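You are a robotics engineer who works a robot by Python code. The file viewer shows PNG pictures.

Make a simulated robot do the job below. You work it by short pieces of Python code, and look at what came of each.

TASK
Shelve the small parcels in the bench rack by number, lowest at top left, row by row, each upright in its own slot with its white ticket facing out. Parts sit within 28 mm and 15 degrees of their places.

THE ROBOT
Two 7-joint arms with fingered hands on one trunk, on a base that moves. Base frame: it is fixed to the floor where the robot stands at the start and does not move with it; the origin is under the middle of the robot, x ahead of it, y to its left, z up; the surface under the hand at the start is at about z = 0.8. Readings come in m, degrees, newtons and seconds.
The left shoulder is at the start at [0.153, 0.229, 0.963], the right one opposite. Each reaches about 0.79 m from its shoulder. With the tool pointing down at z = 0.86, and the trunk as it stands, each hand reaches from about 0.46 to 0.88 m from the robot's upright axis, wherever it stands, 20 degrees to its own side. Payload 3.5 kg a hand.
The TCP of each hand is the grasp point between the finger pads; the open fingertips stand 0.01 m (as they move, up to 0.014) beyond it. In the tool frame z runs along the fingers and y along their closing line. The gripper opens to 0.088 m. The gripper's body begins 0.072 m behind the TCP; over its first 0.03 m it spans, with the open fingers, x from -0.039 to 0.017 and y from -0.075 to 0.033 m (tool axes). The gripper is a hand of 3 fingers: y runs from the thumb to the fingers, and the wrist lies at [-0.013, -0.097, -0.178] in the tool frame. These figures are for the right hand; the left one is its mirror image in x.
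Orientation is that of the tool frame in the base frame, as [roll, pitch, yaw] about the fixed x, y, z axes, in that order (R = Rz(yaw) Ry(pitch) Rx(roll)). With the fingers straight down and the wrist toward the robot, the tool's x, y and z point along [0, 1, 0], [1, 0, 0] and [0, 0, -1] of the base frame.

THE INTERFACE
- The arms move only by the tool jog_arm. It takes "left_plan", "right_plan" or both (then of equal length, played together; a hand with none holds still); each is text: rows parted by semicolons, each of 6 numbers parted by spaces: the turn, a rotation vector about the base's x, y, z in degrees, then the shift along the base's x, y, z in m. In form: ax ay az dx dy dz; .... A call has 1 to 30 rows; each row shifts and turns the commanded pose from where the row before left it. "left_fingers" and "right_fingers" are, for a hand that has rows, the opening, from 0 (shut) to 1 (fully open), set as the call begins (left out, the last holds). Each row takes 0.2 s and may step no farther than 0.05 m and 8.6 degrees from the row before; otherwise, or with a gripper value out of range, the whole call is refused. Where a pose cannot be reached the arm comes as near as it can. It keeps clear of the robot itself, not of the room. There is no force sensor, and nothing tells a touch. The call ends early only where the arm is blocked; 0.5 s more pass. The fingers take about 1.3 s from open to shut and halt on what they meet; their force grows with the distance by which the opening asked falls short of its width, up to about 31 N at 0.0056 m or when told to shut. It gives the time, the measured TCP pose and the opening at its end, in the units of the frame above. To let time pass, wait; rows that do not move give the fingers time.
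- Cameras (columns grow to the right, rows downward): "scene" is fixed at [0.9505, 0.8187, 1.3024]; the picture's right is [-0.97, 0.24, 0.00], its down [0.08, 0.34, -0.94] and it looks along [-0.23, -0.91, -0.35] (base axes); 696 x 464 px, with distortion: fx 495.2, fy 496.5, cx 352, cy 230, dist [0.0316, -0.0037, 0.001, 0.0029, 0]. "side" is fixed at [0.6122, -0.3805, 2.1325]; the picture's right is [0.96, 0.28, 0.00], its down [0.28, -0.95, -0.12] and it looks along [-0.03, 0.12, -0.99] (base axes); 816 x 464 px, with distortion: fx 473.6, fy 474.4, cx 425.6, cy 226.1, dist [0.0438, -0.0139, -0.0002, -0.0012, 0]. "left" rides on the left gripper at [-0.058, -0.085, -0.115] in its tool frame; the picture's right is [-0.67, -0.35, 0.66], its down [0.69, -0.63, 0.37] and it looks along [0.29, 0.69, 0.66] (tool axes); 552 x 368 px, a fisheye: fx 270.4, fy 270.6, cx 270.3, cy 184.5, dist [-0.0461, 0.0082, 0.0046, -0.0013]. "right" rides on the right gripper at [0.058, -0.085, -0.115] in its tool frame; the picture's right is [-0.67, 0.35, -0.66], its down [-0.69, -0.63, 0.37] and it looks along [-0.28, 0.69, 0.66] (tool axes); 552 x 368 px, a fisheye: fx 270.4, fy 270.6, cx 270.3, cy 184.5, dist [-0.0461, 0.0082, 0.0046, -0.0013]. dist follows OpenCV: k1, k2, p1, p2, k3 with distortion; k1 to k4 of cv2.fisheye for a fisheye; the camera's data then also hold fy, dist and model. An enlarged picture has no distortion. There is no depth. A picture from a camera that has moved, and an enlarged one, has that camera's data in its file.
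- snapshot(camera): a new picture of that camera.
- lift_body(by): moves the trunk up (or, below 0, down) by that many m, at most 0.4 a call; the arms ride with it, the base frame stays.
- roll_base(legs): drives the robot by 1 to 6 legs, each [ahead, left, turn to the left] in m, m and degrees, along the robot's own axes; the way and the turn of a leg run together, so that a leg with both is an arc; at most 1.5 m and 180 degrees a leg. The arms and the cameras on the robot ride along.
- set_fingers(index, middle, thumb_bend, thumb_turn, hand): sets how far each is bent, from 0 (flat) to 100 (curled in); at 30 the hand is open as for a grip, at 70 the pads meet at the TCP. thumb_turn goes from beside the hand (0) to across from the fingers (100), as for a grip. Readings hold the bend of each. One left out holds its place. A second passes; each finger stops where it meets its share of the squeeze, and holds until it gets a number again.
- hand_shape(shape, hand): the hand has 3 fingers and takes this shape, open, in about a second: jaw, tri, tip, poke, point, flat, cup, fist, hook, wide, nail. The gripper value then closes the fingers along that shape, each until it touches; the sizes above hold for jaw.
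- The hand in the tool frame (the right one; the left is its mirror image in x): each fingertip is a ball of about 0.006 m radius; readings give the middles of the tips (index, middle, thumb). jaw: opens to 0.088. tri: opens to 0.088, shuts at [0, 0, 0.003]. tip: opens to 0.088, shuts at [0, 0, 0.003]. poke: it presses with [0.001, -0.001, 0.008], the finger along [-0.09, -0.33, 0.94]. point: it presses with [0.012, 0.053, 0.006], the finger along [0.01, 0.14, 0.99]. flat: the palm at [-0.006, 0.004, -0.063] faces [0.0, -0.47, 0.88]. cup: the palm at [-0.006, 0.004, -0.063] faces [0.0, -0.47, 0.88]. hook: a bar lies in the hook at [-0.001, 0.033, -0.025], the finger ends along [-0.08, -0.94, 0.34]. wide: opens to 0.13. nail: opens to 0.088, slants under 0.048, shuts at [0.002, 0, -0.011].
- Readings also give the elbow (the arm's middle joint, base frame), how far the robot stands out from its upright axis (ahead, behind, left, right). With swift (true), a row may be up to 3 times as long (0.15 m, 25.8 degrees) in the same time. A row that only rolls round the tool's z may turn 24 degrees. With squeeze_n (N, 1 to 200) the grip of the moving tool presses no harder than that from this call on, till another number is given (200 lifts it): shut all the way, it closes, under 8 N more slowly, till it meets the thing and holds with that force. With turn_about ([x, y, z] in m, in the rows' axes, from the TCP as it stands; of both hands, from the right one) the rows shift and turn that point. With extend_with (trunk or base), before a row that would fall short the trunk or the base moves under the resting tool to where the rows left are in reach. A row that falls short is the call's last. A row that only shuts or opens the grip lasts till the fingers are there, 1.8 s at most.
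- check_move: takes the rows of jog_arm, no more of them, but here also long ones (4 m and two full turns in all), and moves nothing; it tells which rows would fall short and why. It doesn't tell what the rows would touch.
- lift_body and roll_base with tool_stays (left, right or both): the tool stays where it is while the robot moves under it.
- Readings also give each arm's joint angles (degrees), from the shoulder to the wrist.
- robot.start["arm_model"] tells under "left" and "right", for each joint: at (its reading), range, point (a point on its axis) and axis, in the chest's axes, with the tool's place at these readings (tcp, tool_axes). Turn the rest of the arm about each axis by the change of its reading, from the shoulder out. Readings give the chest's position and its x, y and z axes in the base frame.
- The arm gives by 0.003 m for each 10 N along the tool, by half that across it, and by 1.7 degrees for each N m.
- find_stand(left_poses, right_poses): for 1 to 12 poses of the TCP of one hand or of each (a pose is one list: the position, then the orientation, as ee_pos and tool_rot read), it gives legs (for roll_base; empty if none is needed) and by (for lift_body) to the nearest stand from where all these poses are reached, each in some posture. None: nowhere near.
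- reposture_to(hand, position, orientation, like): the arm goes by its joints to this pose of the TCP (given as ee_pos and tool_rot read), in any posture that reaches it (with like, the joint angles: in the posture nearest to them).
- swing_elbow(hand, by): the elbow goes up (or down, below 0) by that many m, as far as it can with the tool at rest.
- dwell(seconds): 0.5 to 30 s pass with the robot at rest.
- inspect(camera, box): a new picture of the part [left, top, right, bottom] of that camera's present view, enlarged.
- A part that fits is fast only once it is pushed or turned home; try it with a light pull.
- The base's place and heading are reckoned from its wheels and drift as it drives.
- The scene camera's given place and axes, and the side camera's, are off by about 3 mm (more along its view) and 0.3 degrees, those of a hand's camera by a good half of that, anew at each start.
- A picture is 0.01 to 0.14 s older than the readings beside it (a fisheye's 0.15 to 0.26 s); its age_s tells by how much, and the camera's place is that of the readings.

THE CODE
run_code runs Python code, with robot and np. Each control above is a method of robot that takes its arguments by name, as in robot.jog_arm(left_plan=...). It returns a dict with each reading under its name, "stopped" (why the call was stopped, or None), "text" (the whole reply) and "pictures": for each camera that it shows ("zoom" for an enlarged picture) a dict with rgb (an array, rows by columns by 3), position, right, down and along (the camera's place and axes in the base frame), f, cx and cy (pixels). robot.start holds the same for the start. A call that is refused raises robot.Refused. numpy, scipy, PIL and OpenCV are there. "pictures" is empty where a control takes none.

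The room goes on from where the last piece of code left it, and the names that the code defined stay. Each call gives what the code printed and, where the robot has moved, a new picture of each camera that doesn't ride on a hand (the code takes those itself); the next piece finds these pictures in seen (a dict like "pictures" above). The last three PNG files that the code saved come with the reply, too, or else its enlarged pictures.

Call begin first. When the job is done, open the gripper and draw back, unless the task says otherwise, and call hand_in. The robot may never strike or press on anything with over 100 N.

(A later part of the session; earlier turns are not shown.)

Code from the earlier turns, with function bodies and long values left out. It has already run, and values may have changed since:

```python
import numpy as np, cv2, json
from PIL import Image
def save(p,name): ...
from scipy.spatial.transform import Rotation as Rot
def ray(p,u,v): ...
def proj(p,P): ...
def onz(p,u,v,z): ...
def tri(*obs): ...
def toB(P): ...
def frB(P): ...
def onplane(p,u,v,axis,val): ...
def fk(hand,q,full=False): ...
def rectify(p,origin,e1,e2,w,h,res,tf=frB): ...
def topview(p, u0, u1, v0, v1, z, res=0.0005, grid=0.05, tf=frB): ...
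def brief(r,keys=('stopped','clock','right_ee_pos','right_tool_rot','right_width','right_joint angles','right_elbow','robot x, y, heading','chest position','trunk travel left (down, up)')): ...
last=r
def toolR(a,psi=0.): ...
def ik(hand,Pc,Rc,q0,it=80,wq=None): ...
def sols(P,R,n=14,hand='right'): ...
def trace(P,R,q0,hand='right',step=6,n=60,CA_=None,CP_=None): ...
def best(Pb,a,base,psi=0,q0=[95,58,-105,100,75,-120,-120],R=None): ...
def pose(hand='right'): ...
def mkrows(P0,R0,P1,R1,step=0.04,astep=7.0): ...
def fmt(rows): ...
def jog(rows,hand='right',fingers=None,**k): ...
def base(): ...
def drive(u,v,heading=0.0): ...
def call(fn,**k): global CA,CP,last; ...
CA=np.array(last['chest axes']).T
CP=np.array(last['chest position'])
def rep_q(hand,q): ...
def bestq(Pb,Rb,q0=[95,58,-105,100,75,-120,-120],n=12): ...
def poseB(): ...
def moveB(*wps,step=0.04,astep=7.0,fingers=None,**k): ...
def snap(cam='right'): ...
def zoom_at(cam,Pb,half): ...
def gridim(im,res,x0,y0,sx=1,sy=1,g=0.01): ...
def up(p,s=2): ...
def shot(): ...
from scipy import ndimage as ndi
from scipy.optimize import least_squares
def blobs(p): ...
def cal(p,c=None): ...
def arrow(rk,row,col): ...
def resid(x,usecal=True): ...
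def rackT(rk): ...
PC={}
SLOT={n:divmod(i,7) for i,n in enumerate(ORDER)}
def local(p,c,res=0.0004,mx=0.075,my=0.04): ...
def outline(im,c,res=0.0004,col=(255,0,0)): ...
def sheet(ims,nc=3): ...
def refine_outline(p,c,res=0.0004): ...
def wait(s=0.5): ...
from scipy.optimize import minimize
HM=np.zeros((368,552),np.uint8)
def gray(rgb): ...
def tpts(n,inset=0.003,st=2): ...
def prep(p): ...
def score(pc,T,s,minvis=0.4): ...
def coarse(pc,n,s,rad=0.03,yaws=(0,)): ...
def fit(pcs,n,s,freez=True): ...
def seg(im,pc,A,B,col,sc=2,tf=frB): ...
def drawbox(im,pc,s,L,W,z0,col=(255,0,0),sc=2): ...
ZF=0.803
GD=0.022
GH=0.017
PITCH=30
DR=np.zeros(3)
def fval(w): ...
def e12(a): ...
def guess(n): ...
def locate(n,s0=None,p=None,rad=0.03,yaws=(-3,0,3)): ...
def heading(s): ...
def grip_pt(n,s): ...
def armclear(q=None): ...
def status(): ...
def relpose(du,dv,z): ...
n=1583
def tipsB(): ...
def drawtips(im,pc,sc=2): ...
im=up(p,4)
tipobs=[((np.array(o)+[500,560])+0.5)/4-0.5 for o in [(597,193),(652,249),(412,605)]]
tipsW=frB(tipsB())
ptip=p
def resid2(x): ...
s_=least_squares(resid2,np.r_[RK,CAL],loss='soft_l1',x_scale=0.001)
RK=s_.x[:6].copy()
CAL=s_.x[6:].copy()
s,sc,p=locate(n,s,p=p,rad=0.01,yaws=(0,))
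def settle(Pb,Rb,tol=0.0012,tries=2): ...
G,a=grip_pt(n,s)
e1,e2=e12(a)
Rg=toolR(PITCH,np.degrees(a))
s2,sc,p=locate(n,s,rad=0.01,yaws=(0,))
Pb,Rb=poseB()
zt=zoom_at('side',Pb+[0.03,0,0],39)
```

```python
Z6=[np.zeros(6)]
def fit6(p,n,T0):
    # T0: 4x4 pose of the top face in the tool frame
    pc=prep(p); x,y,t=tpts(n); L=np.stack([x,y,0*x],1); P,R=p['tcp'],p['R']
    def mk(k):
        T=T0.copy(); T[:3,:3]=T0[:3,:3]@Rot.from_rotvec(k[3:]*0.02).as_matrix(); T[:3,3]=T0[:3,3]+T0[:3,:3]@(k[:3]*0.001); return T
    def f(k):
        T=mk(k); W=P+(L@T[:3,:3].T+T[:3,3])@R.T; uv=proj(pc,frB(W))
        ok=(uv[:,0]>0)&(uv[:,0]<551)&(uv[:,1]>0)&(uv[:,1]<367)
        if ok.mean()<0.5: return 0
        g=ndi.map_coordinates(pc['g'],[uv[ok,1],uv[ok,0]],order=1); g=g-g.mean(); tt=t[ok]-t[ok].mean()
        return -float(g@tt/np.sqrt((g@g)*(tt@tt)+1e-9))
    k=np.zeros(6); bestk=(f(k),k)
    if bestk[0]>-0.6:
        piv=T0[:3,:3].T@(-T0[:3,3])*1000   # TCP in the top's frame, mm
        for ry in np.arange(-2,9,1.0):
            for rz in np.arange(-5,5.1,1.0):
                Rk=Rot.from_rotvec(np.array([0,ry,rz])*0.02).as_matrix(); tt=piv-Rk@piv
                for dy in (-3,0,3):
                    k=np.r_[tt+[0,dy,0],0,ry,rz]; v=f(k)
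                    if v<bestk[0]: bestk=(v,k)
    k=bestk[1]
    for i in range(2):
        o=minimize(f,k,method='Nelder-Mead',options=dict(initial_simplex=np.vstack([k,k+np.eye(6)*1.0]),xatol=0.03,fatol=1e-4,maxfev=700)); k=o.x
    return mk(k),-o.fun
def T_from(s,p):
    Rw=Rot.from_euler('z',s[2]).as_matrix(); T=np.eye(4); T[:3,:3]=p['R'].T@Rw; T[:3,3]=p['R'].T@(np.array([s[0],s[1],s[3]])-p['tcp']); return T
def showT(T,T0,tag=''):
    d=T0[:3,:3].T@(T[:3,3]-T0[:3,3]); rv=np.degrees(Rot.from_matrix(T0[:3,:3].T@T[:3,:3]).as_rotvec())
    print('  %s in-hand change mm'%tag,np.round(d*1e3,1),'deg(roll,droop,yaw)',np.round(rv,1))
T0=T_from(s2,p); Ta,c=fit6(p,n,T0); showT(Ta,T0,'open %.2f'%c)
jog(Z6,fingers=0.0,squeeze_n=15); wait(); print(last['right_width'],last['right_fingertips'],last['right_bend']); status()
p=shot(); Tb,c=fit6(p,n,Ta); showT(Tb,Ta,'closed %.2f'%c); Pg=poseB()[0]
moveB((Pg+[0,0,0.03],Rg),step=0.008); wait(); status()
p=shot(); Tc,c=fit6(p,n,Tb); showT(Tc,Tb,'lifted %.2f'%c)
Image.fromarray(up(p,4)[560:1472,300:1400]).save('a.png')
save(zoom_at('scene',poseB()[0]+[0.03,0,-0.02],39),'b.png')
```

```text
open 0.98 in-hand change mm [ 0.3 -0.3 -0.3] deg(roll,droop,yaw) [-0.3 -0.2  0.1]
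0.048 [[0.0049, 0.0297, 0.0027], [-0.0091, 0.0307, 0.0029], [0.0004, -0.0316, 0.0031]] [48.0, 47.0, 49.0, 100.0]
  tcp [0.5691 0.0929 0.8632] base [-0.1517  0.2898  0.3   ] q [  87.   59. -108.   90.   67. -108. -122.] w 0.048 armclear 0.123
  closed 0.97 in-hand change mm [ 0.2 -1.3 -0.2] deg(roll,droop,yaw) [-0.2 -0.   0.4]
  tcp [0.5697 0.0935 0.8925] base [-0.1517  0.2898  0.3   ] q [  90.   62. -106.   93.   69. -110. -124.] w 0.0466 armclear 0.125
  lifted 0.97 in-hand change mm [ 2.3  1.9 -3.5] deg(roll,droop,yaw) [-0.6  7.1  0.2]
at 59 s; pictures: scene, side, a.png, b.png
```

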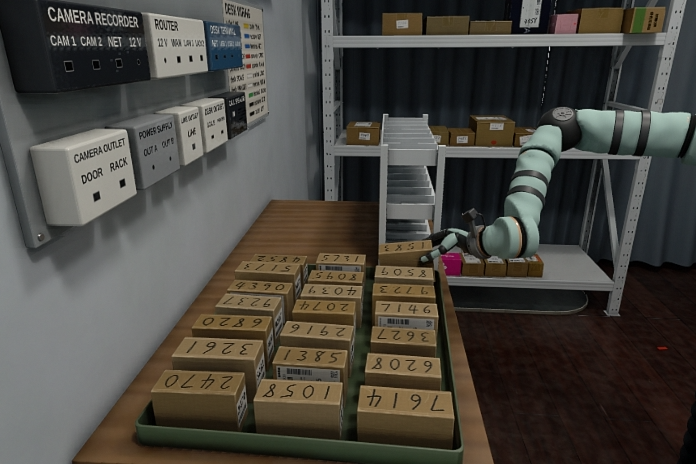

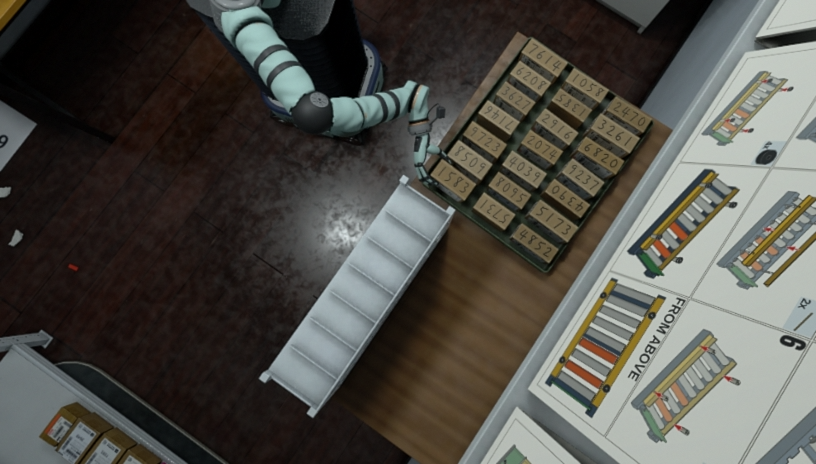

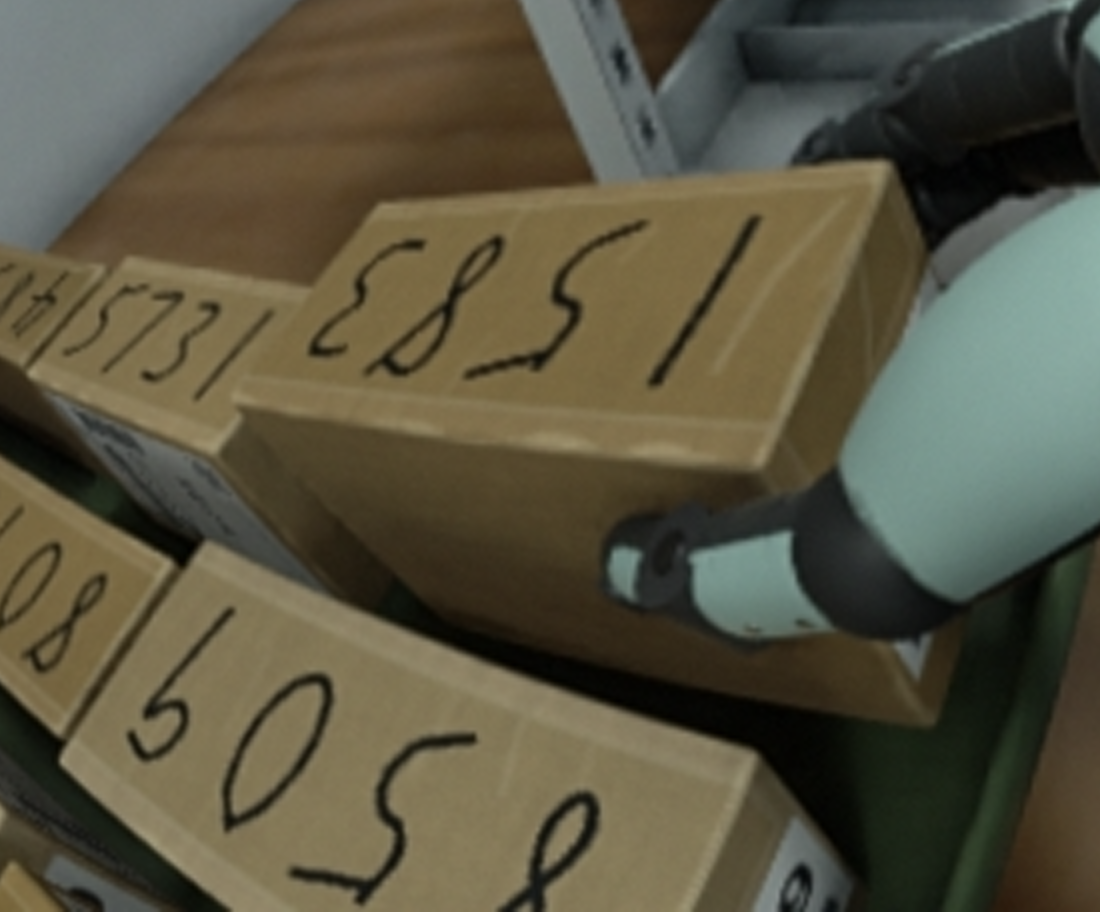

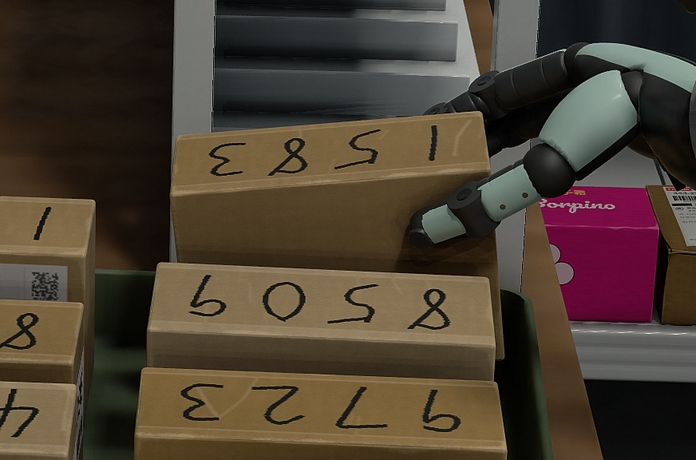

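```python
for i in range(2):
    wait(3); p=shot(); Td,c=fit6(p,n,Tc); showT(Td,Tb,'t=%.0f %.2f'%(last['clock'],c)); print(last['right_width'],last['right_fingertips'],last['right_bend']); Tc=Td
```

```text
t=62 0.97 in-hand change mm [ 2.8  1.1 -3.2] deg(roll,droop,yaw) [0.3 6.5 0.1]
0.0464 [[0.0052, 0.031, 0.0025], [-0.0091, 0.0307, 0.0029], [0.0005, -0.0292, 0.0016]] [48.0, 47.0, 51.0, 100.0]
  t=65 0.97 in-hand change mm [ 2.7  1.6 -4.4] deg(roll,droop,yaw) [0.  7.9 0.6]
0.0469 [[0.0039, 0.0307, 0.0035], [-0.0091, 0.0307, 0.0029], [-0.0014, -0.0301, 0.0021]] [47.0, 47.0, 52.0, 100.0]
at 65 s; pictures: scene, side
```

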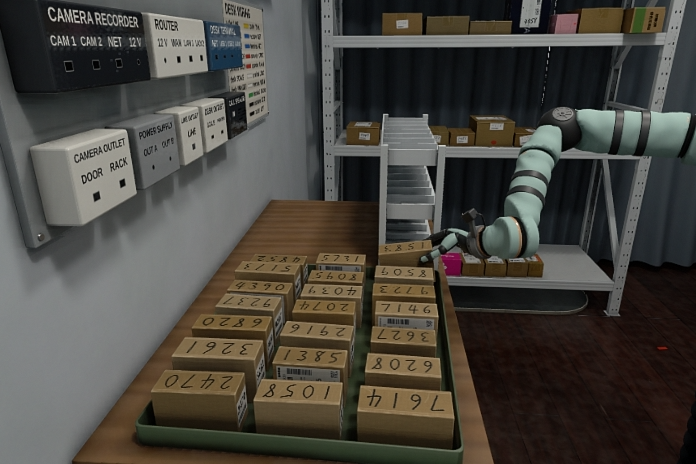

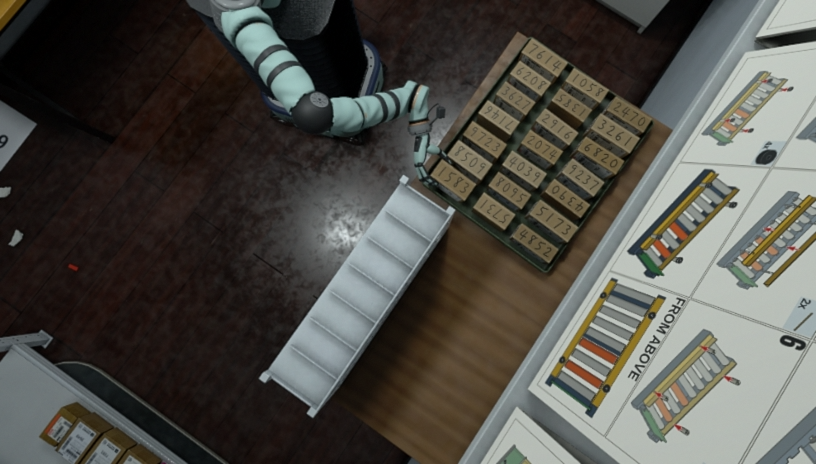

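```python
moveB((Pg+[0,0,0.0005],Rg),step=0.006); wait()
jog(Z6*2,fingers=fval(PC[n]['W']+0.007)); wait(); status()
s2,sc,p=locate(n,s2,rad=0.01,yaws=(0,))
GD=0.035; GH=0.02
G,a=grip_pt(n,s2); e1,e2=e12(a); Rg=toolR(PITCH,np.degrees(a))
moveB((G-0.001*e2,Rg),step=0.005); wait(); status(); print(G)
s2,sc,p=locate(n,s2,rad=0.01,yaws=(0,))
T0=T_from(s2,p); Ta,c=fit6(p,n,T0); showT(Ta,T0,'open %.2f'%c)
jog(Z6,fingers=0.0,squeeze_n=25); wait(); print(last['right_width'],last['right_fingertips'],last['right_bend']); status()
p=shot(); Tb,c=fit6(p,n,Ta); showT(Tb,Ta,'closed %.2f'%c); Pg=poseB()[0]
moveB((Pg+[0,0,0.03],Rg),step=0.008); wait(); status()
p=shot(); Tc,c=fit6(p,n,Tb); showT(Tc,Tb,'lifted %.2f'%c);print(last['right_width'],last['right_fingertips'],last['right_bend'])
wait(3); p=shot(); Tc,c=fit6(p,n,Tc); showT(Tc,Tb,'lifted %.2f'%c);print(last['right_width'],last['right_fingertips'],last['right_bend'])
Image.fromarray(up(p,4)[560:1472,300:1400]).save('a.png')
save(zoom_at('side',poseB()[0]+[0.03,0,-0.02],39),'b.png')
```

```text
tcp [0.5685 0.0919 0.8647] base [-0.1517  0.2898  0.3   ] q [  87.   59. -107.   90.   67. -109. -122.] w 0.0639 armclear 0.124
  locate 1583: u 0.6018 v 0.0888 yaw -1.0 z 0.8770 (map z 0.8761) ncc 0.97 vis 0.93; off guess [-1.5 -3.3]
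  tcp [0.5796 0.089  0.8578] base [-0.1517  0.2898  0.3   ] q [  86.   59. -107.   87.   64. -104. -125.] w 0.0639 armclear 0.114
[0.5808 0.0892 0.857 ]
  locate 1583: u 0.6028 v 0.0892 yaw -1.1 z 0.8777 (map z 0.8761) ncc 0.98 vis 0.85; off guess [1.  0.4]
  open 0.97 in-hand change mm [ 0.3 -0.3 -0.3] deg(roll,droop,yaw) [-0.3 -0.1  0.1]
0.0426 [[0.0035, 0.0275, 0.0029], [-0.0084, 0.0268, 0.0022], [0.0005, -0.0327, 0.0021]] [51.0, 51.0, 52.0, 100.0]
  tcp [0.5799 0.0887 0.858 ] base [-0.1517  0.2898  0.3   ] q [  86.   59. -107.   87.   64. -104. -125.] w 0.0426 armclear 0.114
  closed 0.97 in-hand change mm [-0.8  0.6 -0.1] deg(roll,droop,yaw) [0.4 0.  0.9]
  tcp [0.5808 0.088  0.8857] base [-0.1517  0.2898  0.3   ] q [  89.   62. -106.   90.   66. -106. -127.] w 0.0426 armclear 0.114
  lifted 0.97 in-hand change mm [ 1.1  1.2 -1.1] deg(roll,droop,yaw) [0.  3.  0.1]
0.0426 [[0.0035, 0.0275, 0.0029], [-0.0101, 0.0261, 0.0038], [-0.0012, -0.033, 0.0022]] [51.0, 51.0, 51.0, 100.0]
  lifted 0.97 in-hand change mm [ 1.1  1.3 -1.1] deg(roll,droop,yaw) [0.  3.  0.2]
0.0426 [[0.0035, 0.0275, 0.0029], [-0.0101, 0.0261, 0.0038], [-0.0012, -0.033, 0.0022]] [51.0, 51.0, 51.0, 100.0]
at 77 s; pictures: scene, side, a.png, b.png
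```

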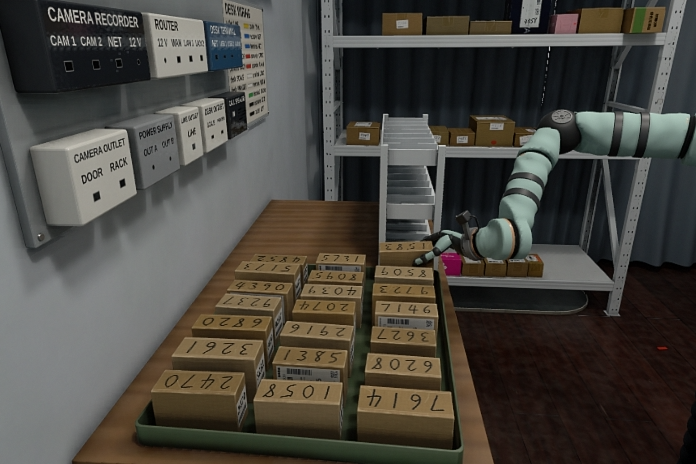

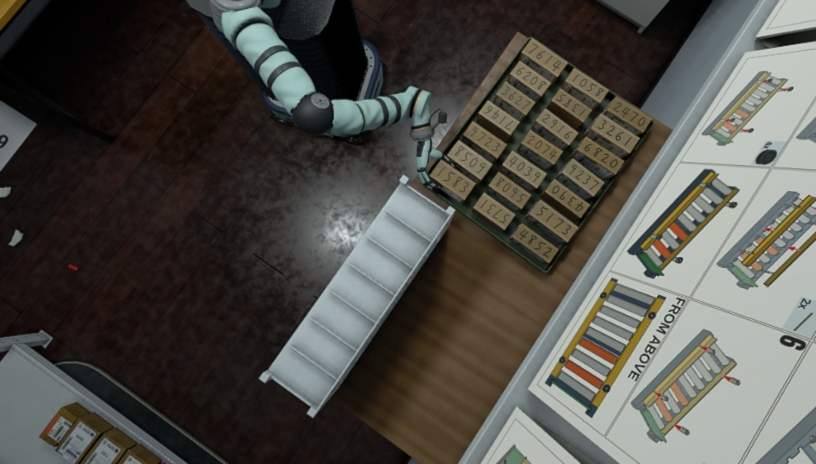

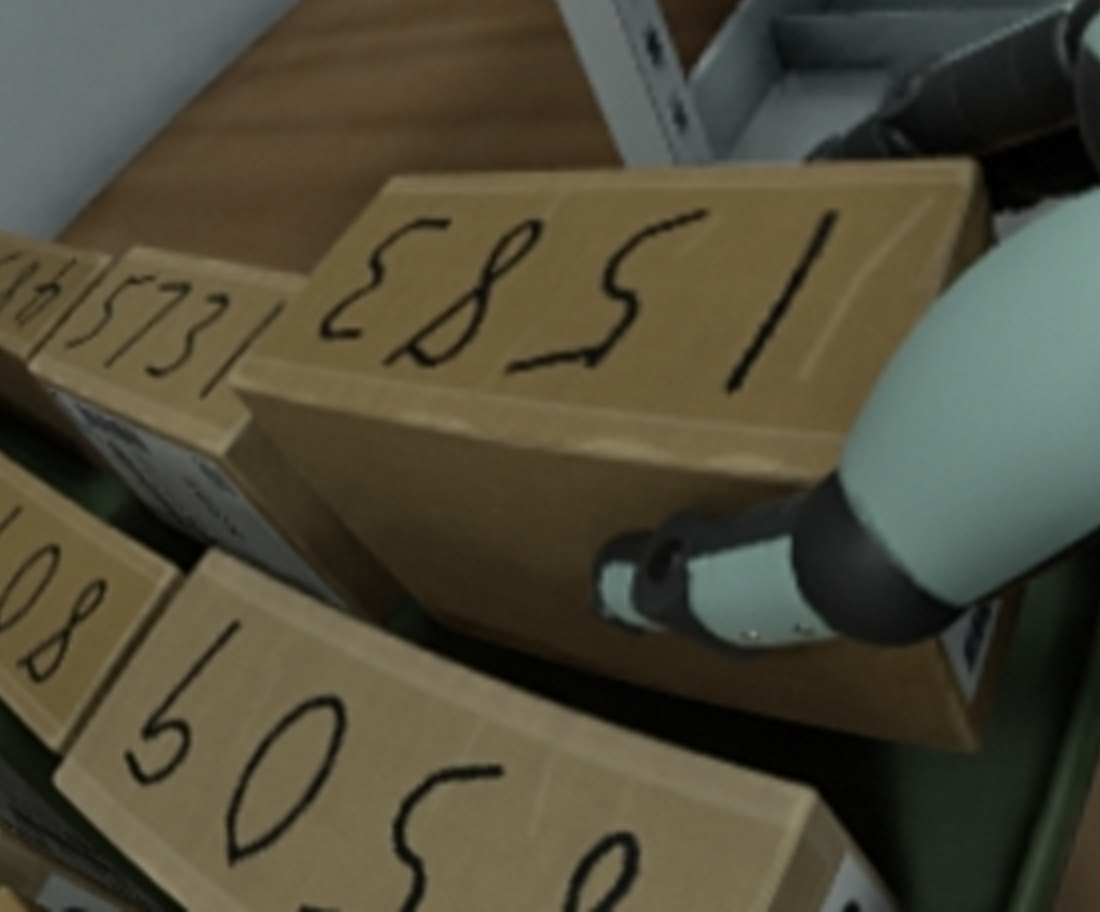

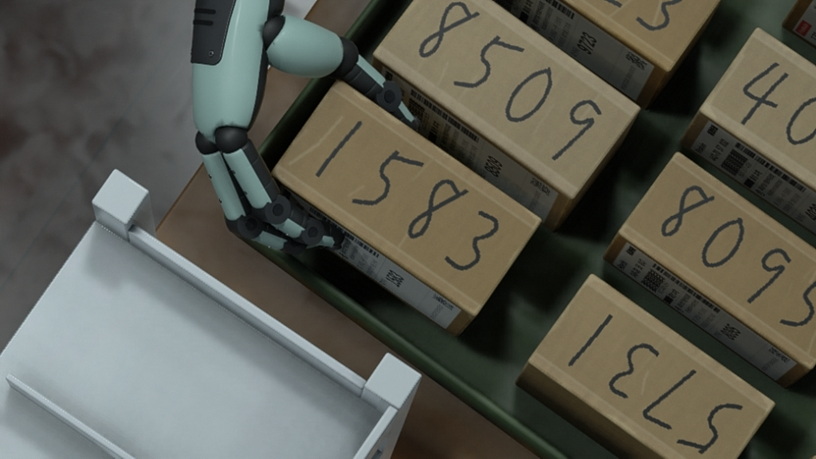

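```python
RKc=RK.copy()      # rack as last seen, in the odometry frame
def slot_xy(col): return -0.002+(3-col)*0.072
def locate_rack(ps,verbose=True):
    global RKc
    obs=[]
    pcs=[cal(p) for p in ps]
    cand=[]
    for i,(p,pc) in enumerate(zip(ps,pcs)):
        for x,y,a in blobs(p):
            if a<8 or HM[int(y),int(x)]: continue
            o,d=ray(pc,x,y); o=toB(o); d=toB(d)
            if d[0]<0.15: continue
            cand.append((i,x,y,a,o,d))
    A=[(r_,c_) for r_ in range(3) for c_ in range(7) if (r_,c_) not in((0,0),(2,6))]
    bestm=(-1,None,None)
    for du in np.arange(-0.024,0.0241,0.003):
        Q=np.array([o+d*(RKc[0]+du-o[0])/d[0] for i,x,y,a,o,d in cand]).reshape(-1,3)
        if not len(Q): break
        AP=np.array([arrow(RKc,*k) for k in A])
        for dv in np.arange(-0.03,0.0301,0.002):
            D=np.hypot(Q[:,None,1]-AP[None,:,1]-dv,Q[:,None,2]-AP[None,:,2]); m=D.min(1)
            sc=np.exp(-(m/0.004)**2).sum()-0.3*(du**2+dv**2)/0.02**2
            if sc>bestm[0]: bestm=(sc,(du,dv),[(cand[j],A[D[j].argmin()]) for j in range(len(Q)) if m[j]<0.006])
    if bestm[1] is None or len(bestm[2])<2: print('  RACK NOT FOUND'); return None
    def mk(x): r_=RKc.copy(); r_[0]+=x[0]; r_[1]+=x[1]; r_[2]+=x[2]; r_[4]=RK[4]+x[3]; return r_
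    def f(x):
        r_=mk(x); e=[(proj(pcs[c[0]],frB(arrow(r_,*k)))[0]-c[1:3])/0.6 for c,k in bestm[2]]
        return np.r_[np.ravel(e),x[2]/0.01,x[3]/0.0015]
    o=least_squares(f,np.r_[bestm[1],0,0],loss='soft_l1',x_scale=0.001)
    e=f(o.x)[:-2]*0.6; RKc=mk(o.x)
    if verbose: print('  rack: %d arrows rms %.2f px; moved du %.1f dv %.1f; now u %.4f v %.4f yaw %.2f z %.4f'%(len(bestm[2]),np.sqrt((e**2).mean()),o.x[0]*1e3,o.x[1]*1e3,RKc[0],RKc[1],np.degrees(RKc[2]),RKc[4]))
    return len(bestm[2])
def rk2B(P): return toB(rackT(RKc)(P))
def floor(row): return RKc[4]-row*RKc[5]+0.0075
def tool_for(n,T,xfront,dz,dy=0.0,tilt=0.0):
    row,col=SLOT[n]; c=PC[n]; H=c['z']-ZF
    Pt=rk2B((xfront+c['L']/2,slot_xy(col)+dy,floor(row)+H+dz)); Rt=Rot.from_euler('z',RKc[2]).as_matrix()@Rot.from_euler('y',-tilt,degrees=True).as_matrix()
    R=Rt@T[:3,:3].T; return Pt-R@T[:3,3],R
def drawrack(im,pc,sc=2):
    tf=rackT(RKc)
    for row in range(3):
        z=floor(row); seg(im,pc,(0,0.249,z),(0,-0.252,z),(0,255,0),sc,tf)
        for k in range(6):
            y=slot_xy(k)-0.036; seg(im,pc,(0.012,y,z),(0.012,y,z+0.018),(255,0,0),sc,tf)
moveB((Pg+[0,0,0.085],Rg),step=0.015)
moveB((relpose(0.58,-0.15,0.96),toolR(PITCH)),step=0.03); status()
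row,col=SLOT[n]; Pi,Ri=tool_for(n,Tc,-PC[n]['L']-0.025,0.008)
drive(-0.21,base()[1]); drive(-0.21,Pi[1]+0.14); status()
moveB((relpose(0.58,-0.08,Pi[2]),toolR(PITCH)),step=0.03); wait(); status()
p1=shot(); locate_rack([p1]); Tc,c=fit6(p1,n,Tc); showT(Tc,Tb,'carried %.2f'%c)
im=up(p1); drawrack(im,cal(p1)); Image.fromarray(im).save('a.png')
```

```text
tcp [0.4277 0.1391 0.9598] base [-0.1517  0.2898  0.3   ] q [ 109.   64. -116.  128.  105. -144.  -84.] w 0.0426 armclear 0.187
  tcp [ 0.3676 -0.2158  0.9619] base [-0.2097 -0.0615  0.1   ] q [ 109.   64. -116.  128.  105. -144.  -84.] w 0.0426 armclear 0.227
  move error [ 0.0022 -0.0001  0.0037] 0.21
  tcp [ 0.3729 -0.1394  1.1332] base [-0.2097 -0.0614  0.1   ] q [ 136.   59. -113.  118.  128. -143. -101.] w 0.0422 armclear 0.227
  rack: 7 arrows rms 0.59 px; moved du 1.5 dv 0.4; now u 0.5246 v -0.2682 yaw 0.41 z 1.0620
  carried 0.97 in-hand change mm [ 1.   2.2 -0.7] deg(roll,droop,yaw) [0.1 4.3 0. ]
at 86 s; pictures: scene, side, a.png
```

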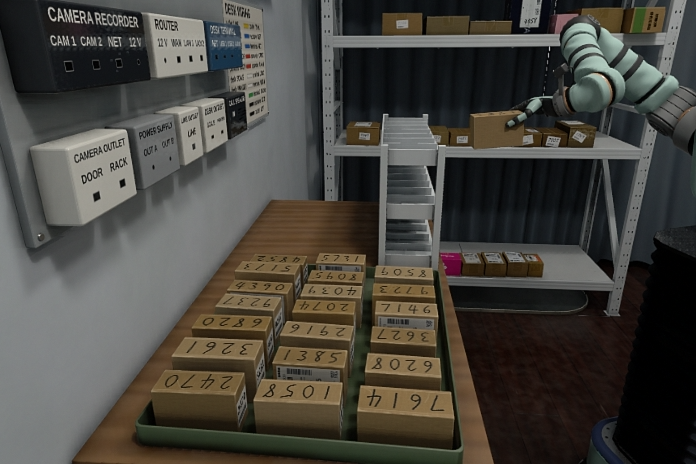

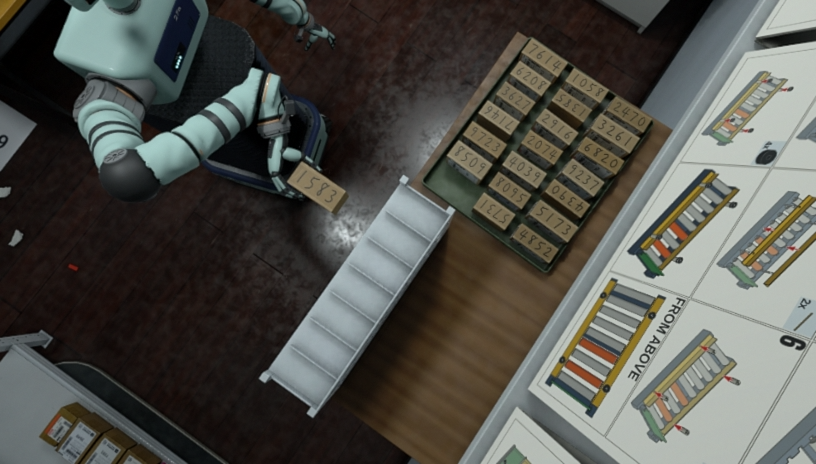

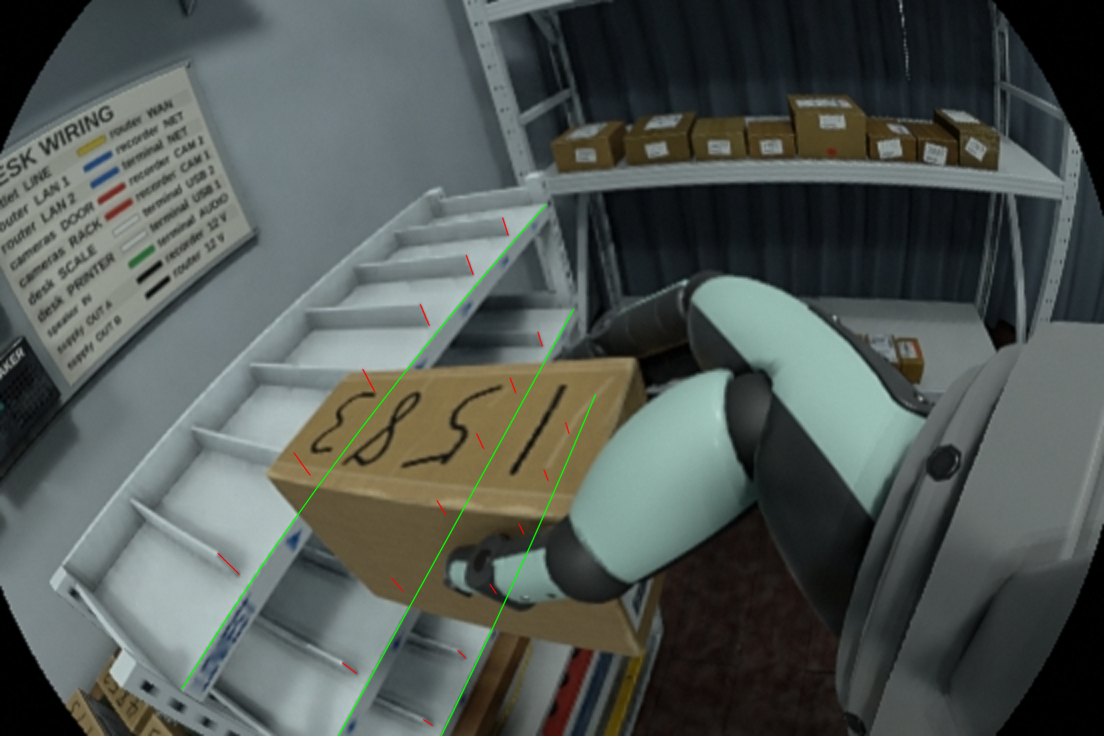

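```python
L=PC[n]['L']
Pi,Ri=tool_for(n,Tc,-L-0.022,0.008)
moveB((Pi,Ri),step=0.02); wait(); print(settle(Pi,Ri,tol=0.002,tries=1)); status()
p2=shot(); locate_rack([p1,p2]); Tc,c=fit6(p2,n,Tc); showT(Tc,Tb,'pre %.2f'%c)
im=up(p2); drawrack(im,cal(p2)); Image.fromarray(im).save('a.png')
moveB(tool_for(n,Tc,-L-0.005,0.008),tool_for(n,Tc,-0.028,0.007),step=0.012); wait(); status(); print(tool_for(n,Tc,-0.028,0.007)[0])
save(zoom_at('side',poseB()[0]+[0.03,0,-0.02],45),'b.png'); save(zoom_at('scene',poseB()[0]+[0.03,0,-0.02],39),'c.png')
```

```text
move error [-0.0036  0.0001 -0.003 ] 0.21
[-0.0002 -0.0002 -0.0005]
  tcp [ 0.4236 -0.2021  1.1296] base [-0.2097 -0.0614  0.1   ] q [ 126.   71. -108.  118.  108. -142. -111.] w 0.0422 armclear 0.178
  rack: 11 arrows rms 0.59 px; moved du -0.0 dv 0.0; now u 0.5246 v -0.2682 yaw 0.41 z 1.0615
  pre 0.97 in-hand change mm [ 2.1  1.3 -2.6] deg(roll,droop,yaw) [0.2 5.1 0.2]
  tcp [ 0.5302 -0.2005  1.1304] base [-0.2097 -0.0614  0.1   ] q [ 113.   64.  -98.   92.   86. -124. -137.] w 0.0422 armclear 0.074
[ 0.5289 -0.2003  1.1301]
at 92 s; pictures: scene, side, a.png, b.png, c.png
```

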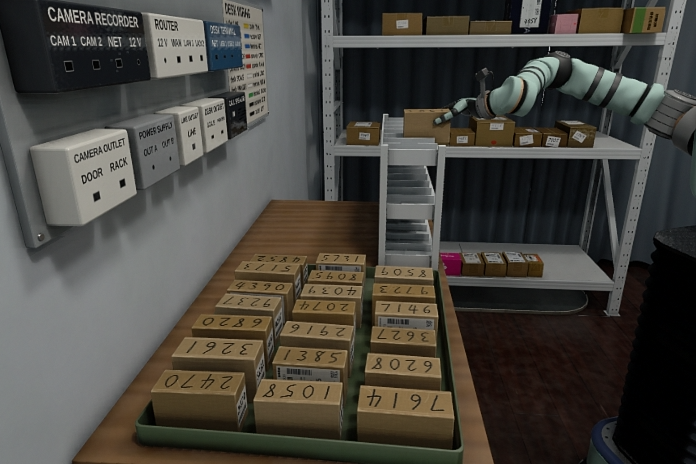

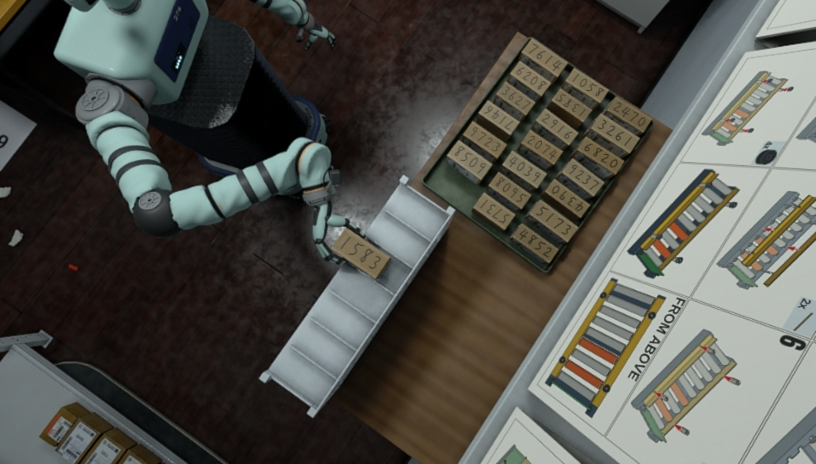

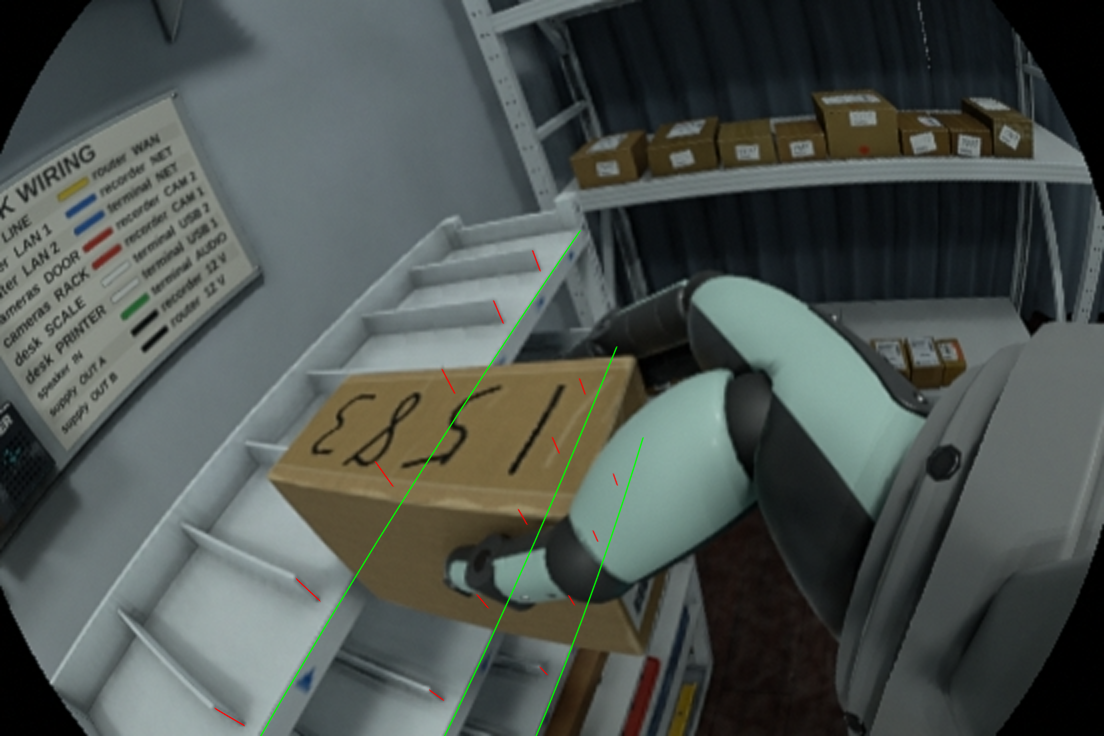

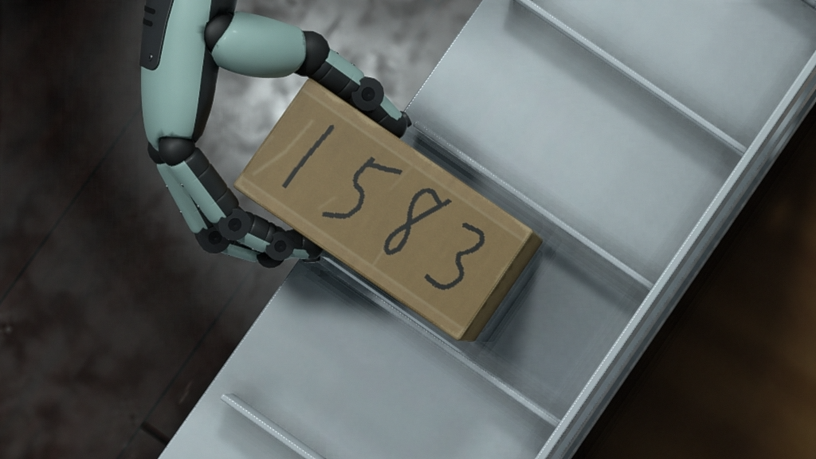

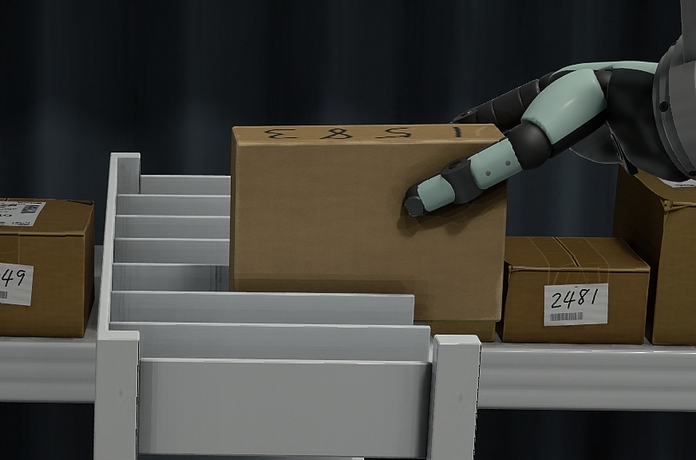

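```python
zt=zoom_at('side',poseB()[0]+[0.03,0,-0.02],45)
print('lip',onplane(zt,412,107,2,1.067),onplane(zt,160,457,2,1.067),'back top inner',onplane(zt,652,285,2,1.09),onplane(zt,557,422,2,1.09),'divider front',onplane(zt,222,397,2,1.085))
moveB(tool_for(n,Tc,-0.028,-0.001),step=0.004); wait(); status()
p=shot(); Td,c=fit6(p,n,Tc); showT(Td,Tc,'down %.2f'%c)
jog(Z6*2,fingers=fval(PC[n]['W']+0.008)); wait(); status()
P,R=poseB(); moveB((P+[-0.06,0,0.005],R),step=0.012); wait(); status()
def locate_shelf(n,p,xfront,rad=0.012):
    row,col=SLOT[n]; c=PC[n]
    C=rk2B((xfront+c['L']/2,slot_xy(col),floor(row)+c['z']-ZF)); s0=np.array([C[0],C[1],RKc[2],C[2]])
    pc=prep(p); m,s1=coarse(pc,n,s0,rad,(-4,0,4)); s2,sc=fit([pc],n,s1)
    d=Rot.from_euler('z',-RKc[2]).apply([s2[0]-RKc[0],s2[1]-RKc[1],0])
    print('  on shelf %d: front x %.1f, side %.1f mm, yaw %.1f, top dz %.1f, ncc %.2f'%(n,(d[0]-c['L']/2)*1e3,(d[1]-slot_xy(col))*1e3,np.degrees(s2[2]-RKc[2]),(s2[3]-C[2])*1e3,sc[0]))
    return d[0]-c['L']/2,d[1]-slot_xy(col),s2[2]-RKc[2],sc[0]
p=shot(); print(locate_shelf(n,p,-0.028))
jog(Z6*3,fingers=fval(0.016)); wait(); print(last['right_width'],last['right_fingertips'])
p=shot(); Image.fromarray(up(p)).save('a.png'); save(zoom_at('side',poseB()[0]+[0.05,0,-0.02],45),'b.png')
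```

```text
lip [ 0.5245 -0.1552  1.067 ] [ 0.5228 -0.3422  1.067 ] back top inner [ 0.6576 -0.1599  1.09  ] [ 0.6574 -0.2307  1.09  ] divider front [ 0.5327 -0.3037  1.085 ]
  tcp [ 0.528  -0.2007  1.1239] base [-0.2097 -0.0614  0.1   ] q [ 113.   65.  -98.   93.   86. -124. -136.] w 0.0422 armclear 0.075
  down 0.97 in-hand change mm [-0.2 -0.7  1.4] deg(roll,droop,yaw) [ 0.2 -0.2 -0.3]
  tcp [ 0.5288 -0.2002  1.1215] base [-0.2097 -0.0614  0.1   ] q [ 113.   64.  -98.   93.   86. -124. -136.] w 0.0632 armclear 0.074
  tcp [ 0.4704 -0.1996  1.1272] base [-0.2097 -0.0614  0.1   ] q [ 118.   68. -102.  107.   98. -136. -121.] w 0.0632 armclear 0.132
  on shelf 1583: front x -29.7, side 0.5 mm, yaw -0.4, top dz 3.4, ncc 0.94
(np.float64(-0.029699279397175794), np.float64(0.0004893776871632699), np.float64(-0.007291671196196656), 0.94)
0.0203 [[0.0047, 0.0166, 0.0043], [-0.0081, 0.0169, 0.0036], [0.0, -0.018, 0.0026]]
at 99 s; pictures: scene, side, a.png, b.png
```

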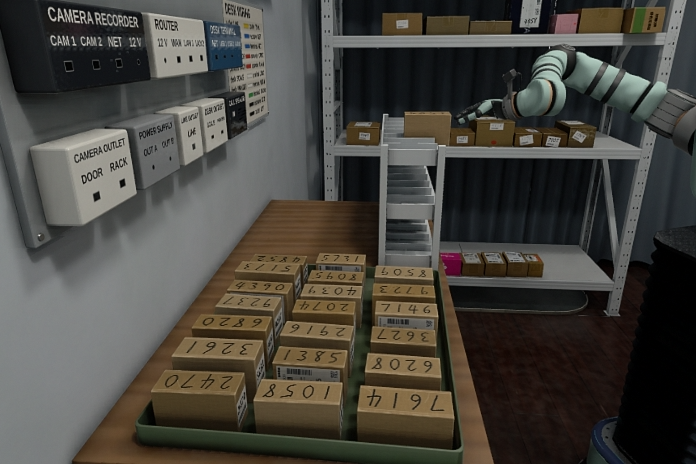

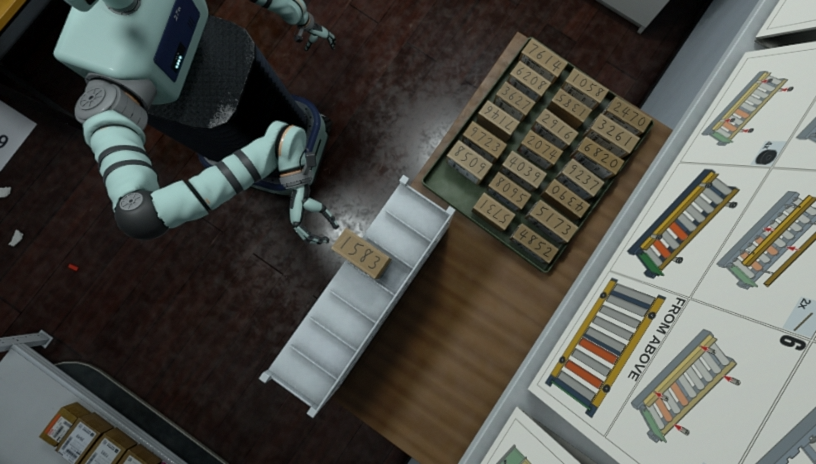

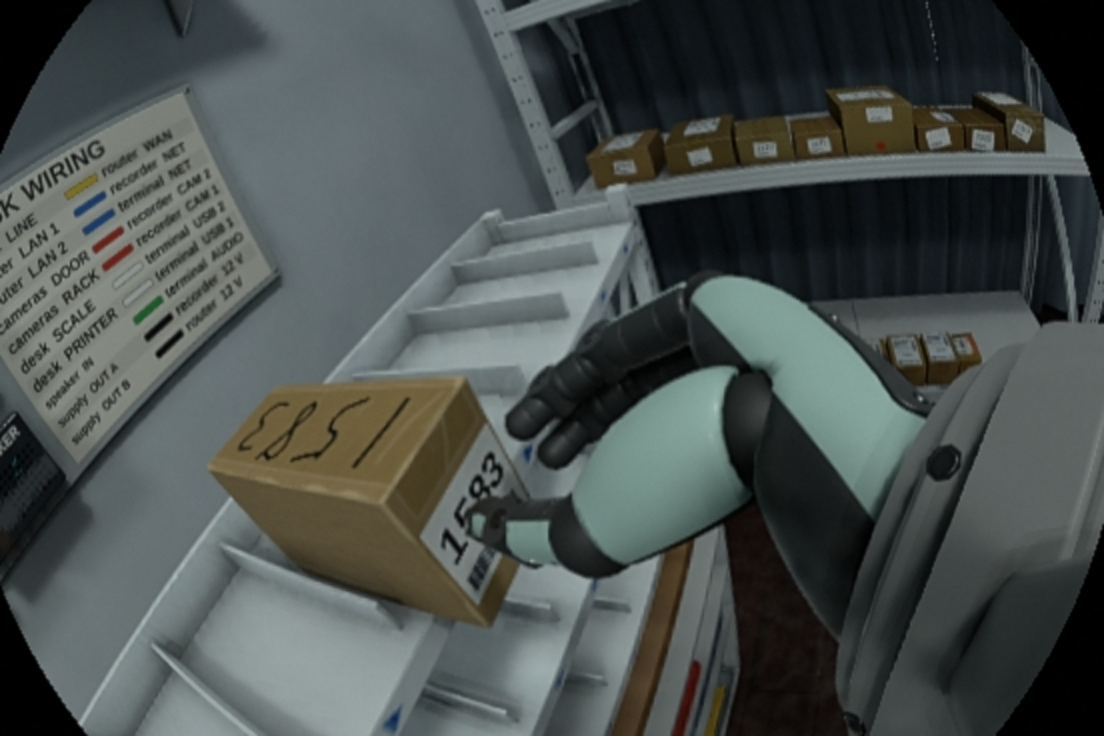

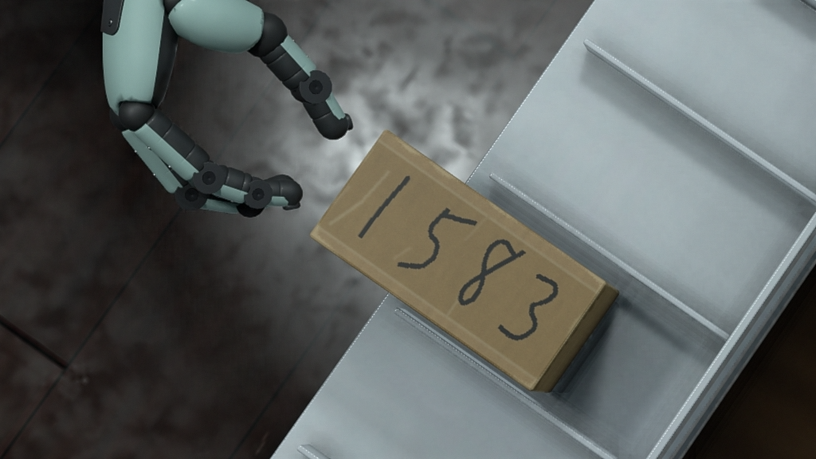

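```python
def xfinal(n): L=PC[n]['L']; return min(0.067-L/2,0.134-L-0.008)
def push_pose(n,x,side):
    row,col=SLOT[n]; tips=np.array(last['right_fingertips']); R0=toolR(PITCH)
    i_,t_=R0@tips[0],R0@tips[2]; psi=-np.degrees(np.arctan2(i_[0]-t_[0],t_[1]-i_[1]))
    R=toolR(PITCH,psi+np.degrees(RKc[2])); mid=R@(tips[0]+tips[2])/2
    return rk2B((x-0.0065,slot_xy(col)+side,floor(row)+0.036))-mid,R
jog(Z6*2,fingers=fval(0.008)); wait(); print(last['right_width'],last['right_fingertips'])
Pp,Rp=push_pose(n,-0.042,0.0); moveB((Pp,Rp),step=0.015); print(settle(Pp,Rp,tol=0.002,tries=1)); print(Rot.from_matrix(Rp@toolR(30).T).as_rotvec(degrees=True))
moveB(push_pose(n,xfinal(n),0.0),step=0.006); wait(); status(); print(push_pose(n,xfinal(n),0.0)[0],xfinal(n))
save(zoom_at('side',poseB()[0]+[0.05,0,-0.02],45),'b.png')
moveB(push_pose(n,-0.03,0.0),(push_pose(n,-0.05,0)[0]+[0,0,0.03],toolR(PITCH)),step=0.02); wait()
p=shot(); locate_rack([p]); print(locate_shelf(n,p,xfinal(n))); Image.fromarray(up(p)).save('a.png')
```

```text
0.0129 [[0.0055, 0.0114, 0.0039], [-0.0094, 0.0131, 0.0039], [0.0003, -0.0143, 0.0023]]
[ 0.0005  0.0009 -0.0008]
[-0.     -0.     -8.4027]
  tcp [ 0.523  -0.1979  1.1044] base [-0.2097 -0.0614  0.1   ] q [ 113.   59.  -99.   85.   99. -132. -130.] w 0.0128 armclear 0.063
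[ 0.5246 -0.1987  1.104 ] 0.010942933329929481
  move error [-0.0007 -0.0049 -0.0018] 0.53
  rack: 5 arrows rms 0.28 px; moved du -2.3 dv -0.8; now u 0.5223 v -0.2690 yaw 0.33 z 1.0625
  on shelf 1583: front x 13.2, side -3.4 mm, yaw -3.4, top dz 2.2, ncc 0.91
(np.float64(0.013187878792929271), np.float64(-0.0034460388248966217), np.float64(-0.05863727326676375), 0.91)
at 107 s; pictures: scene, side, b.png, a.png
```

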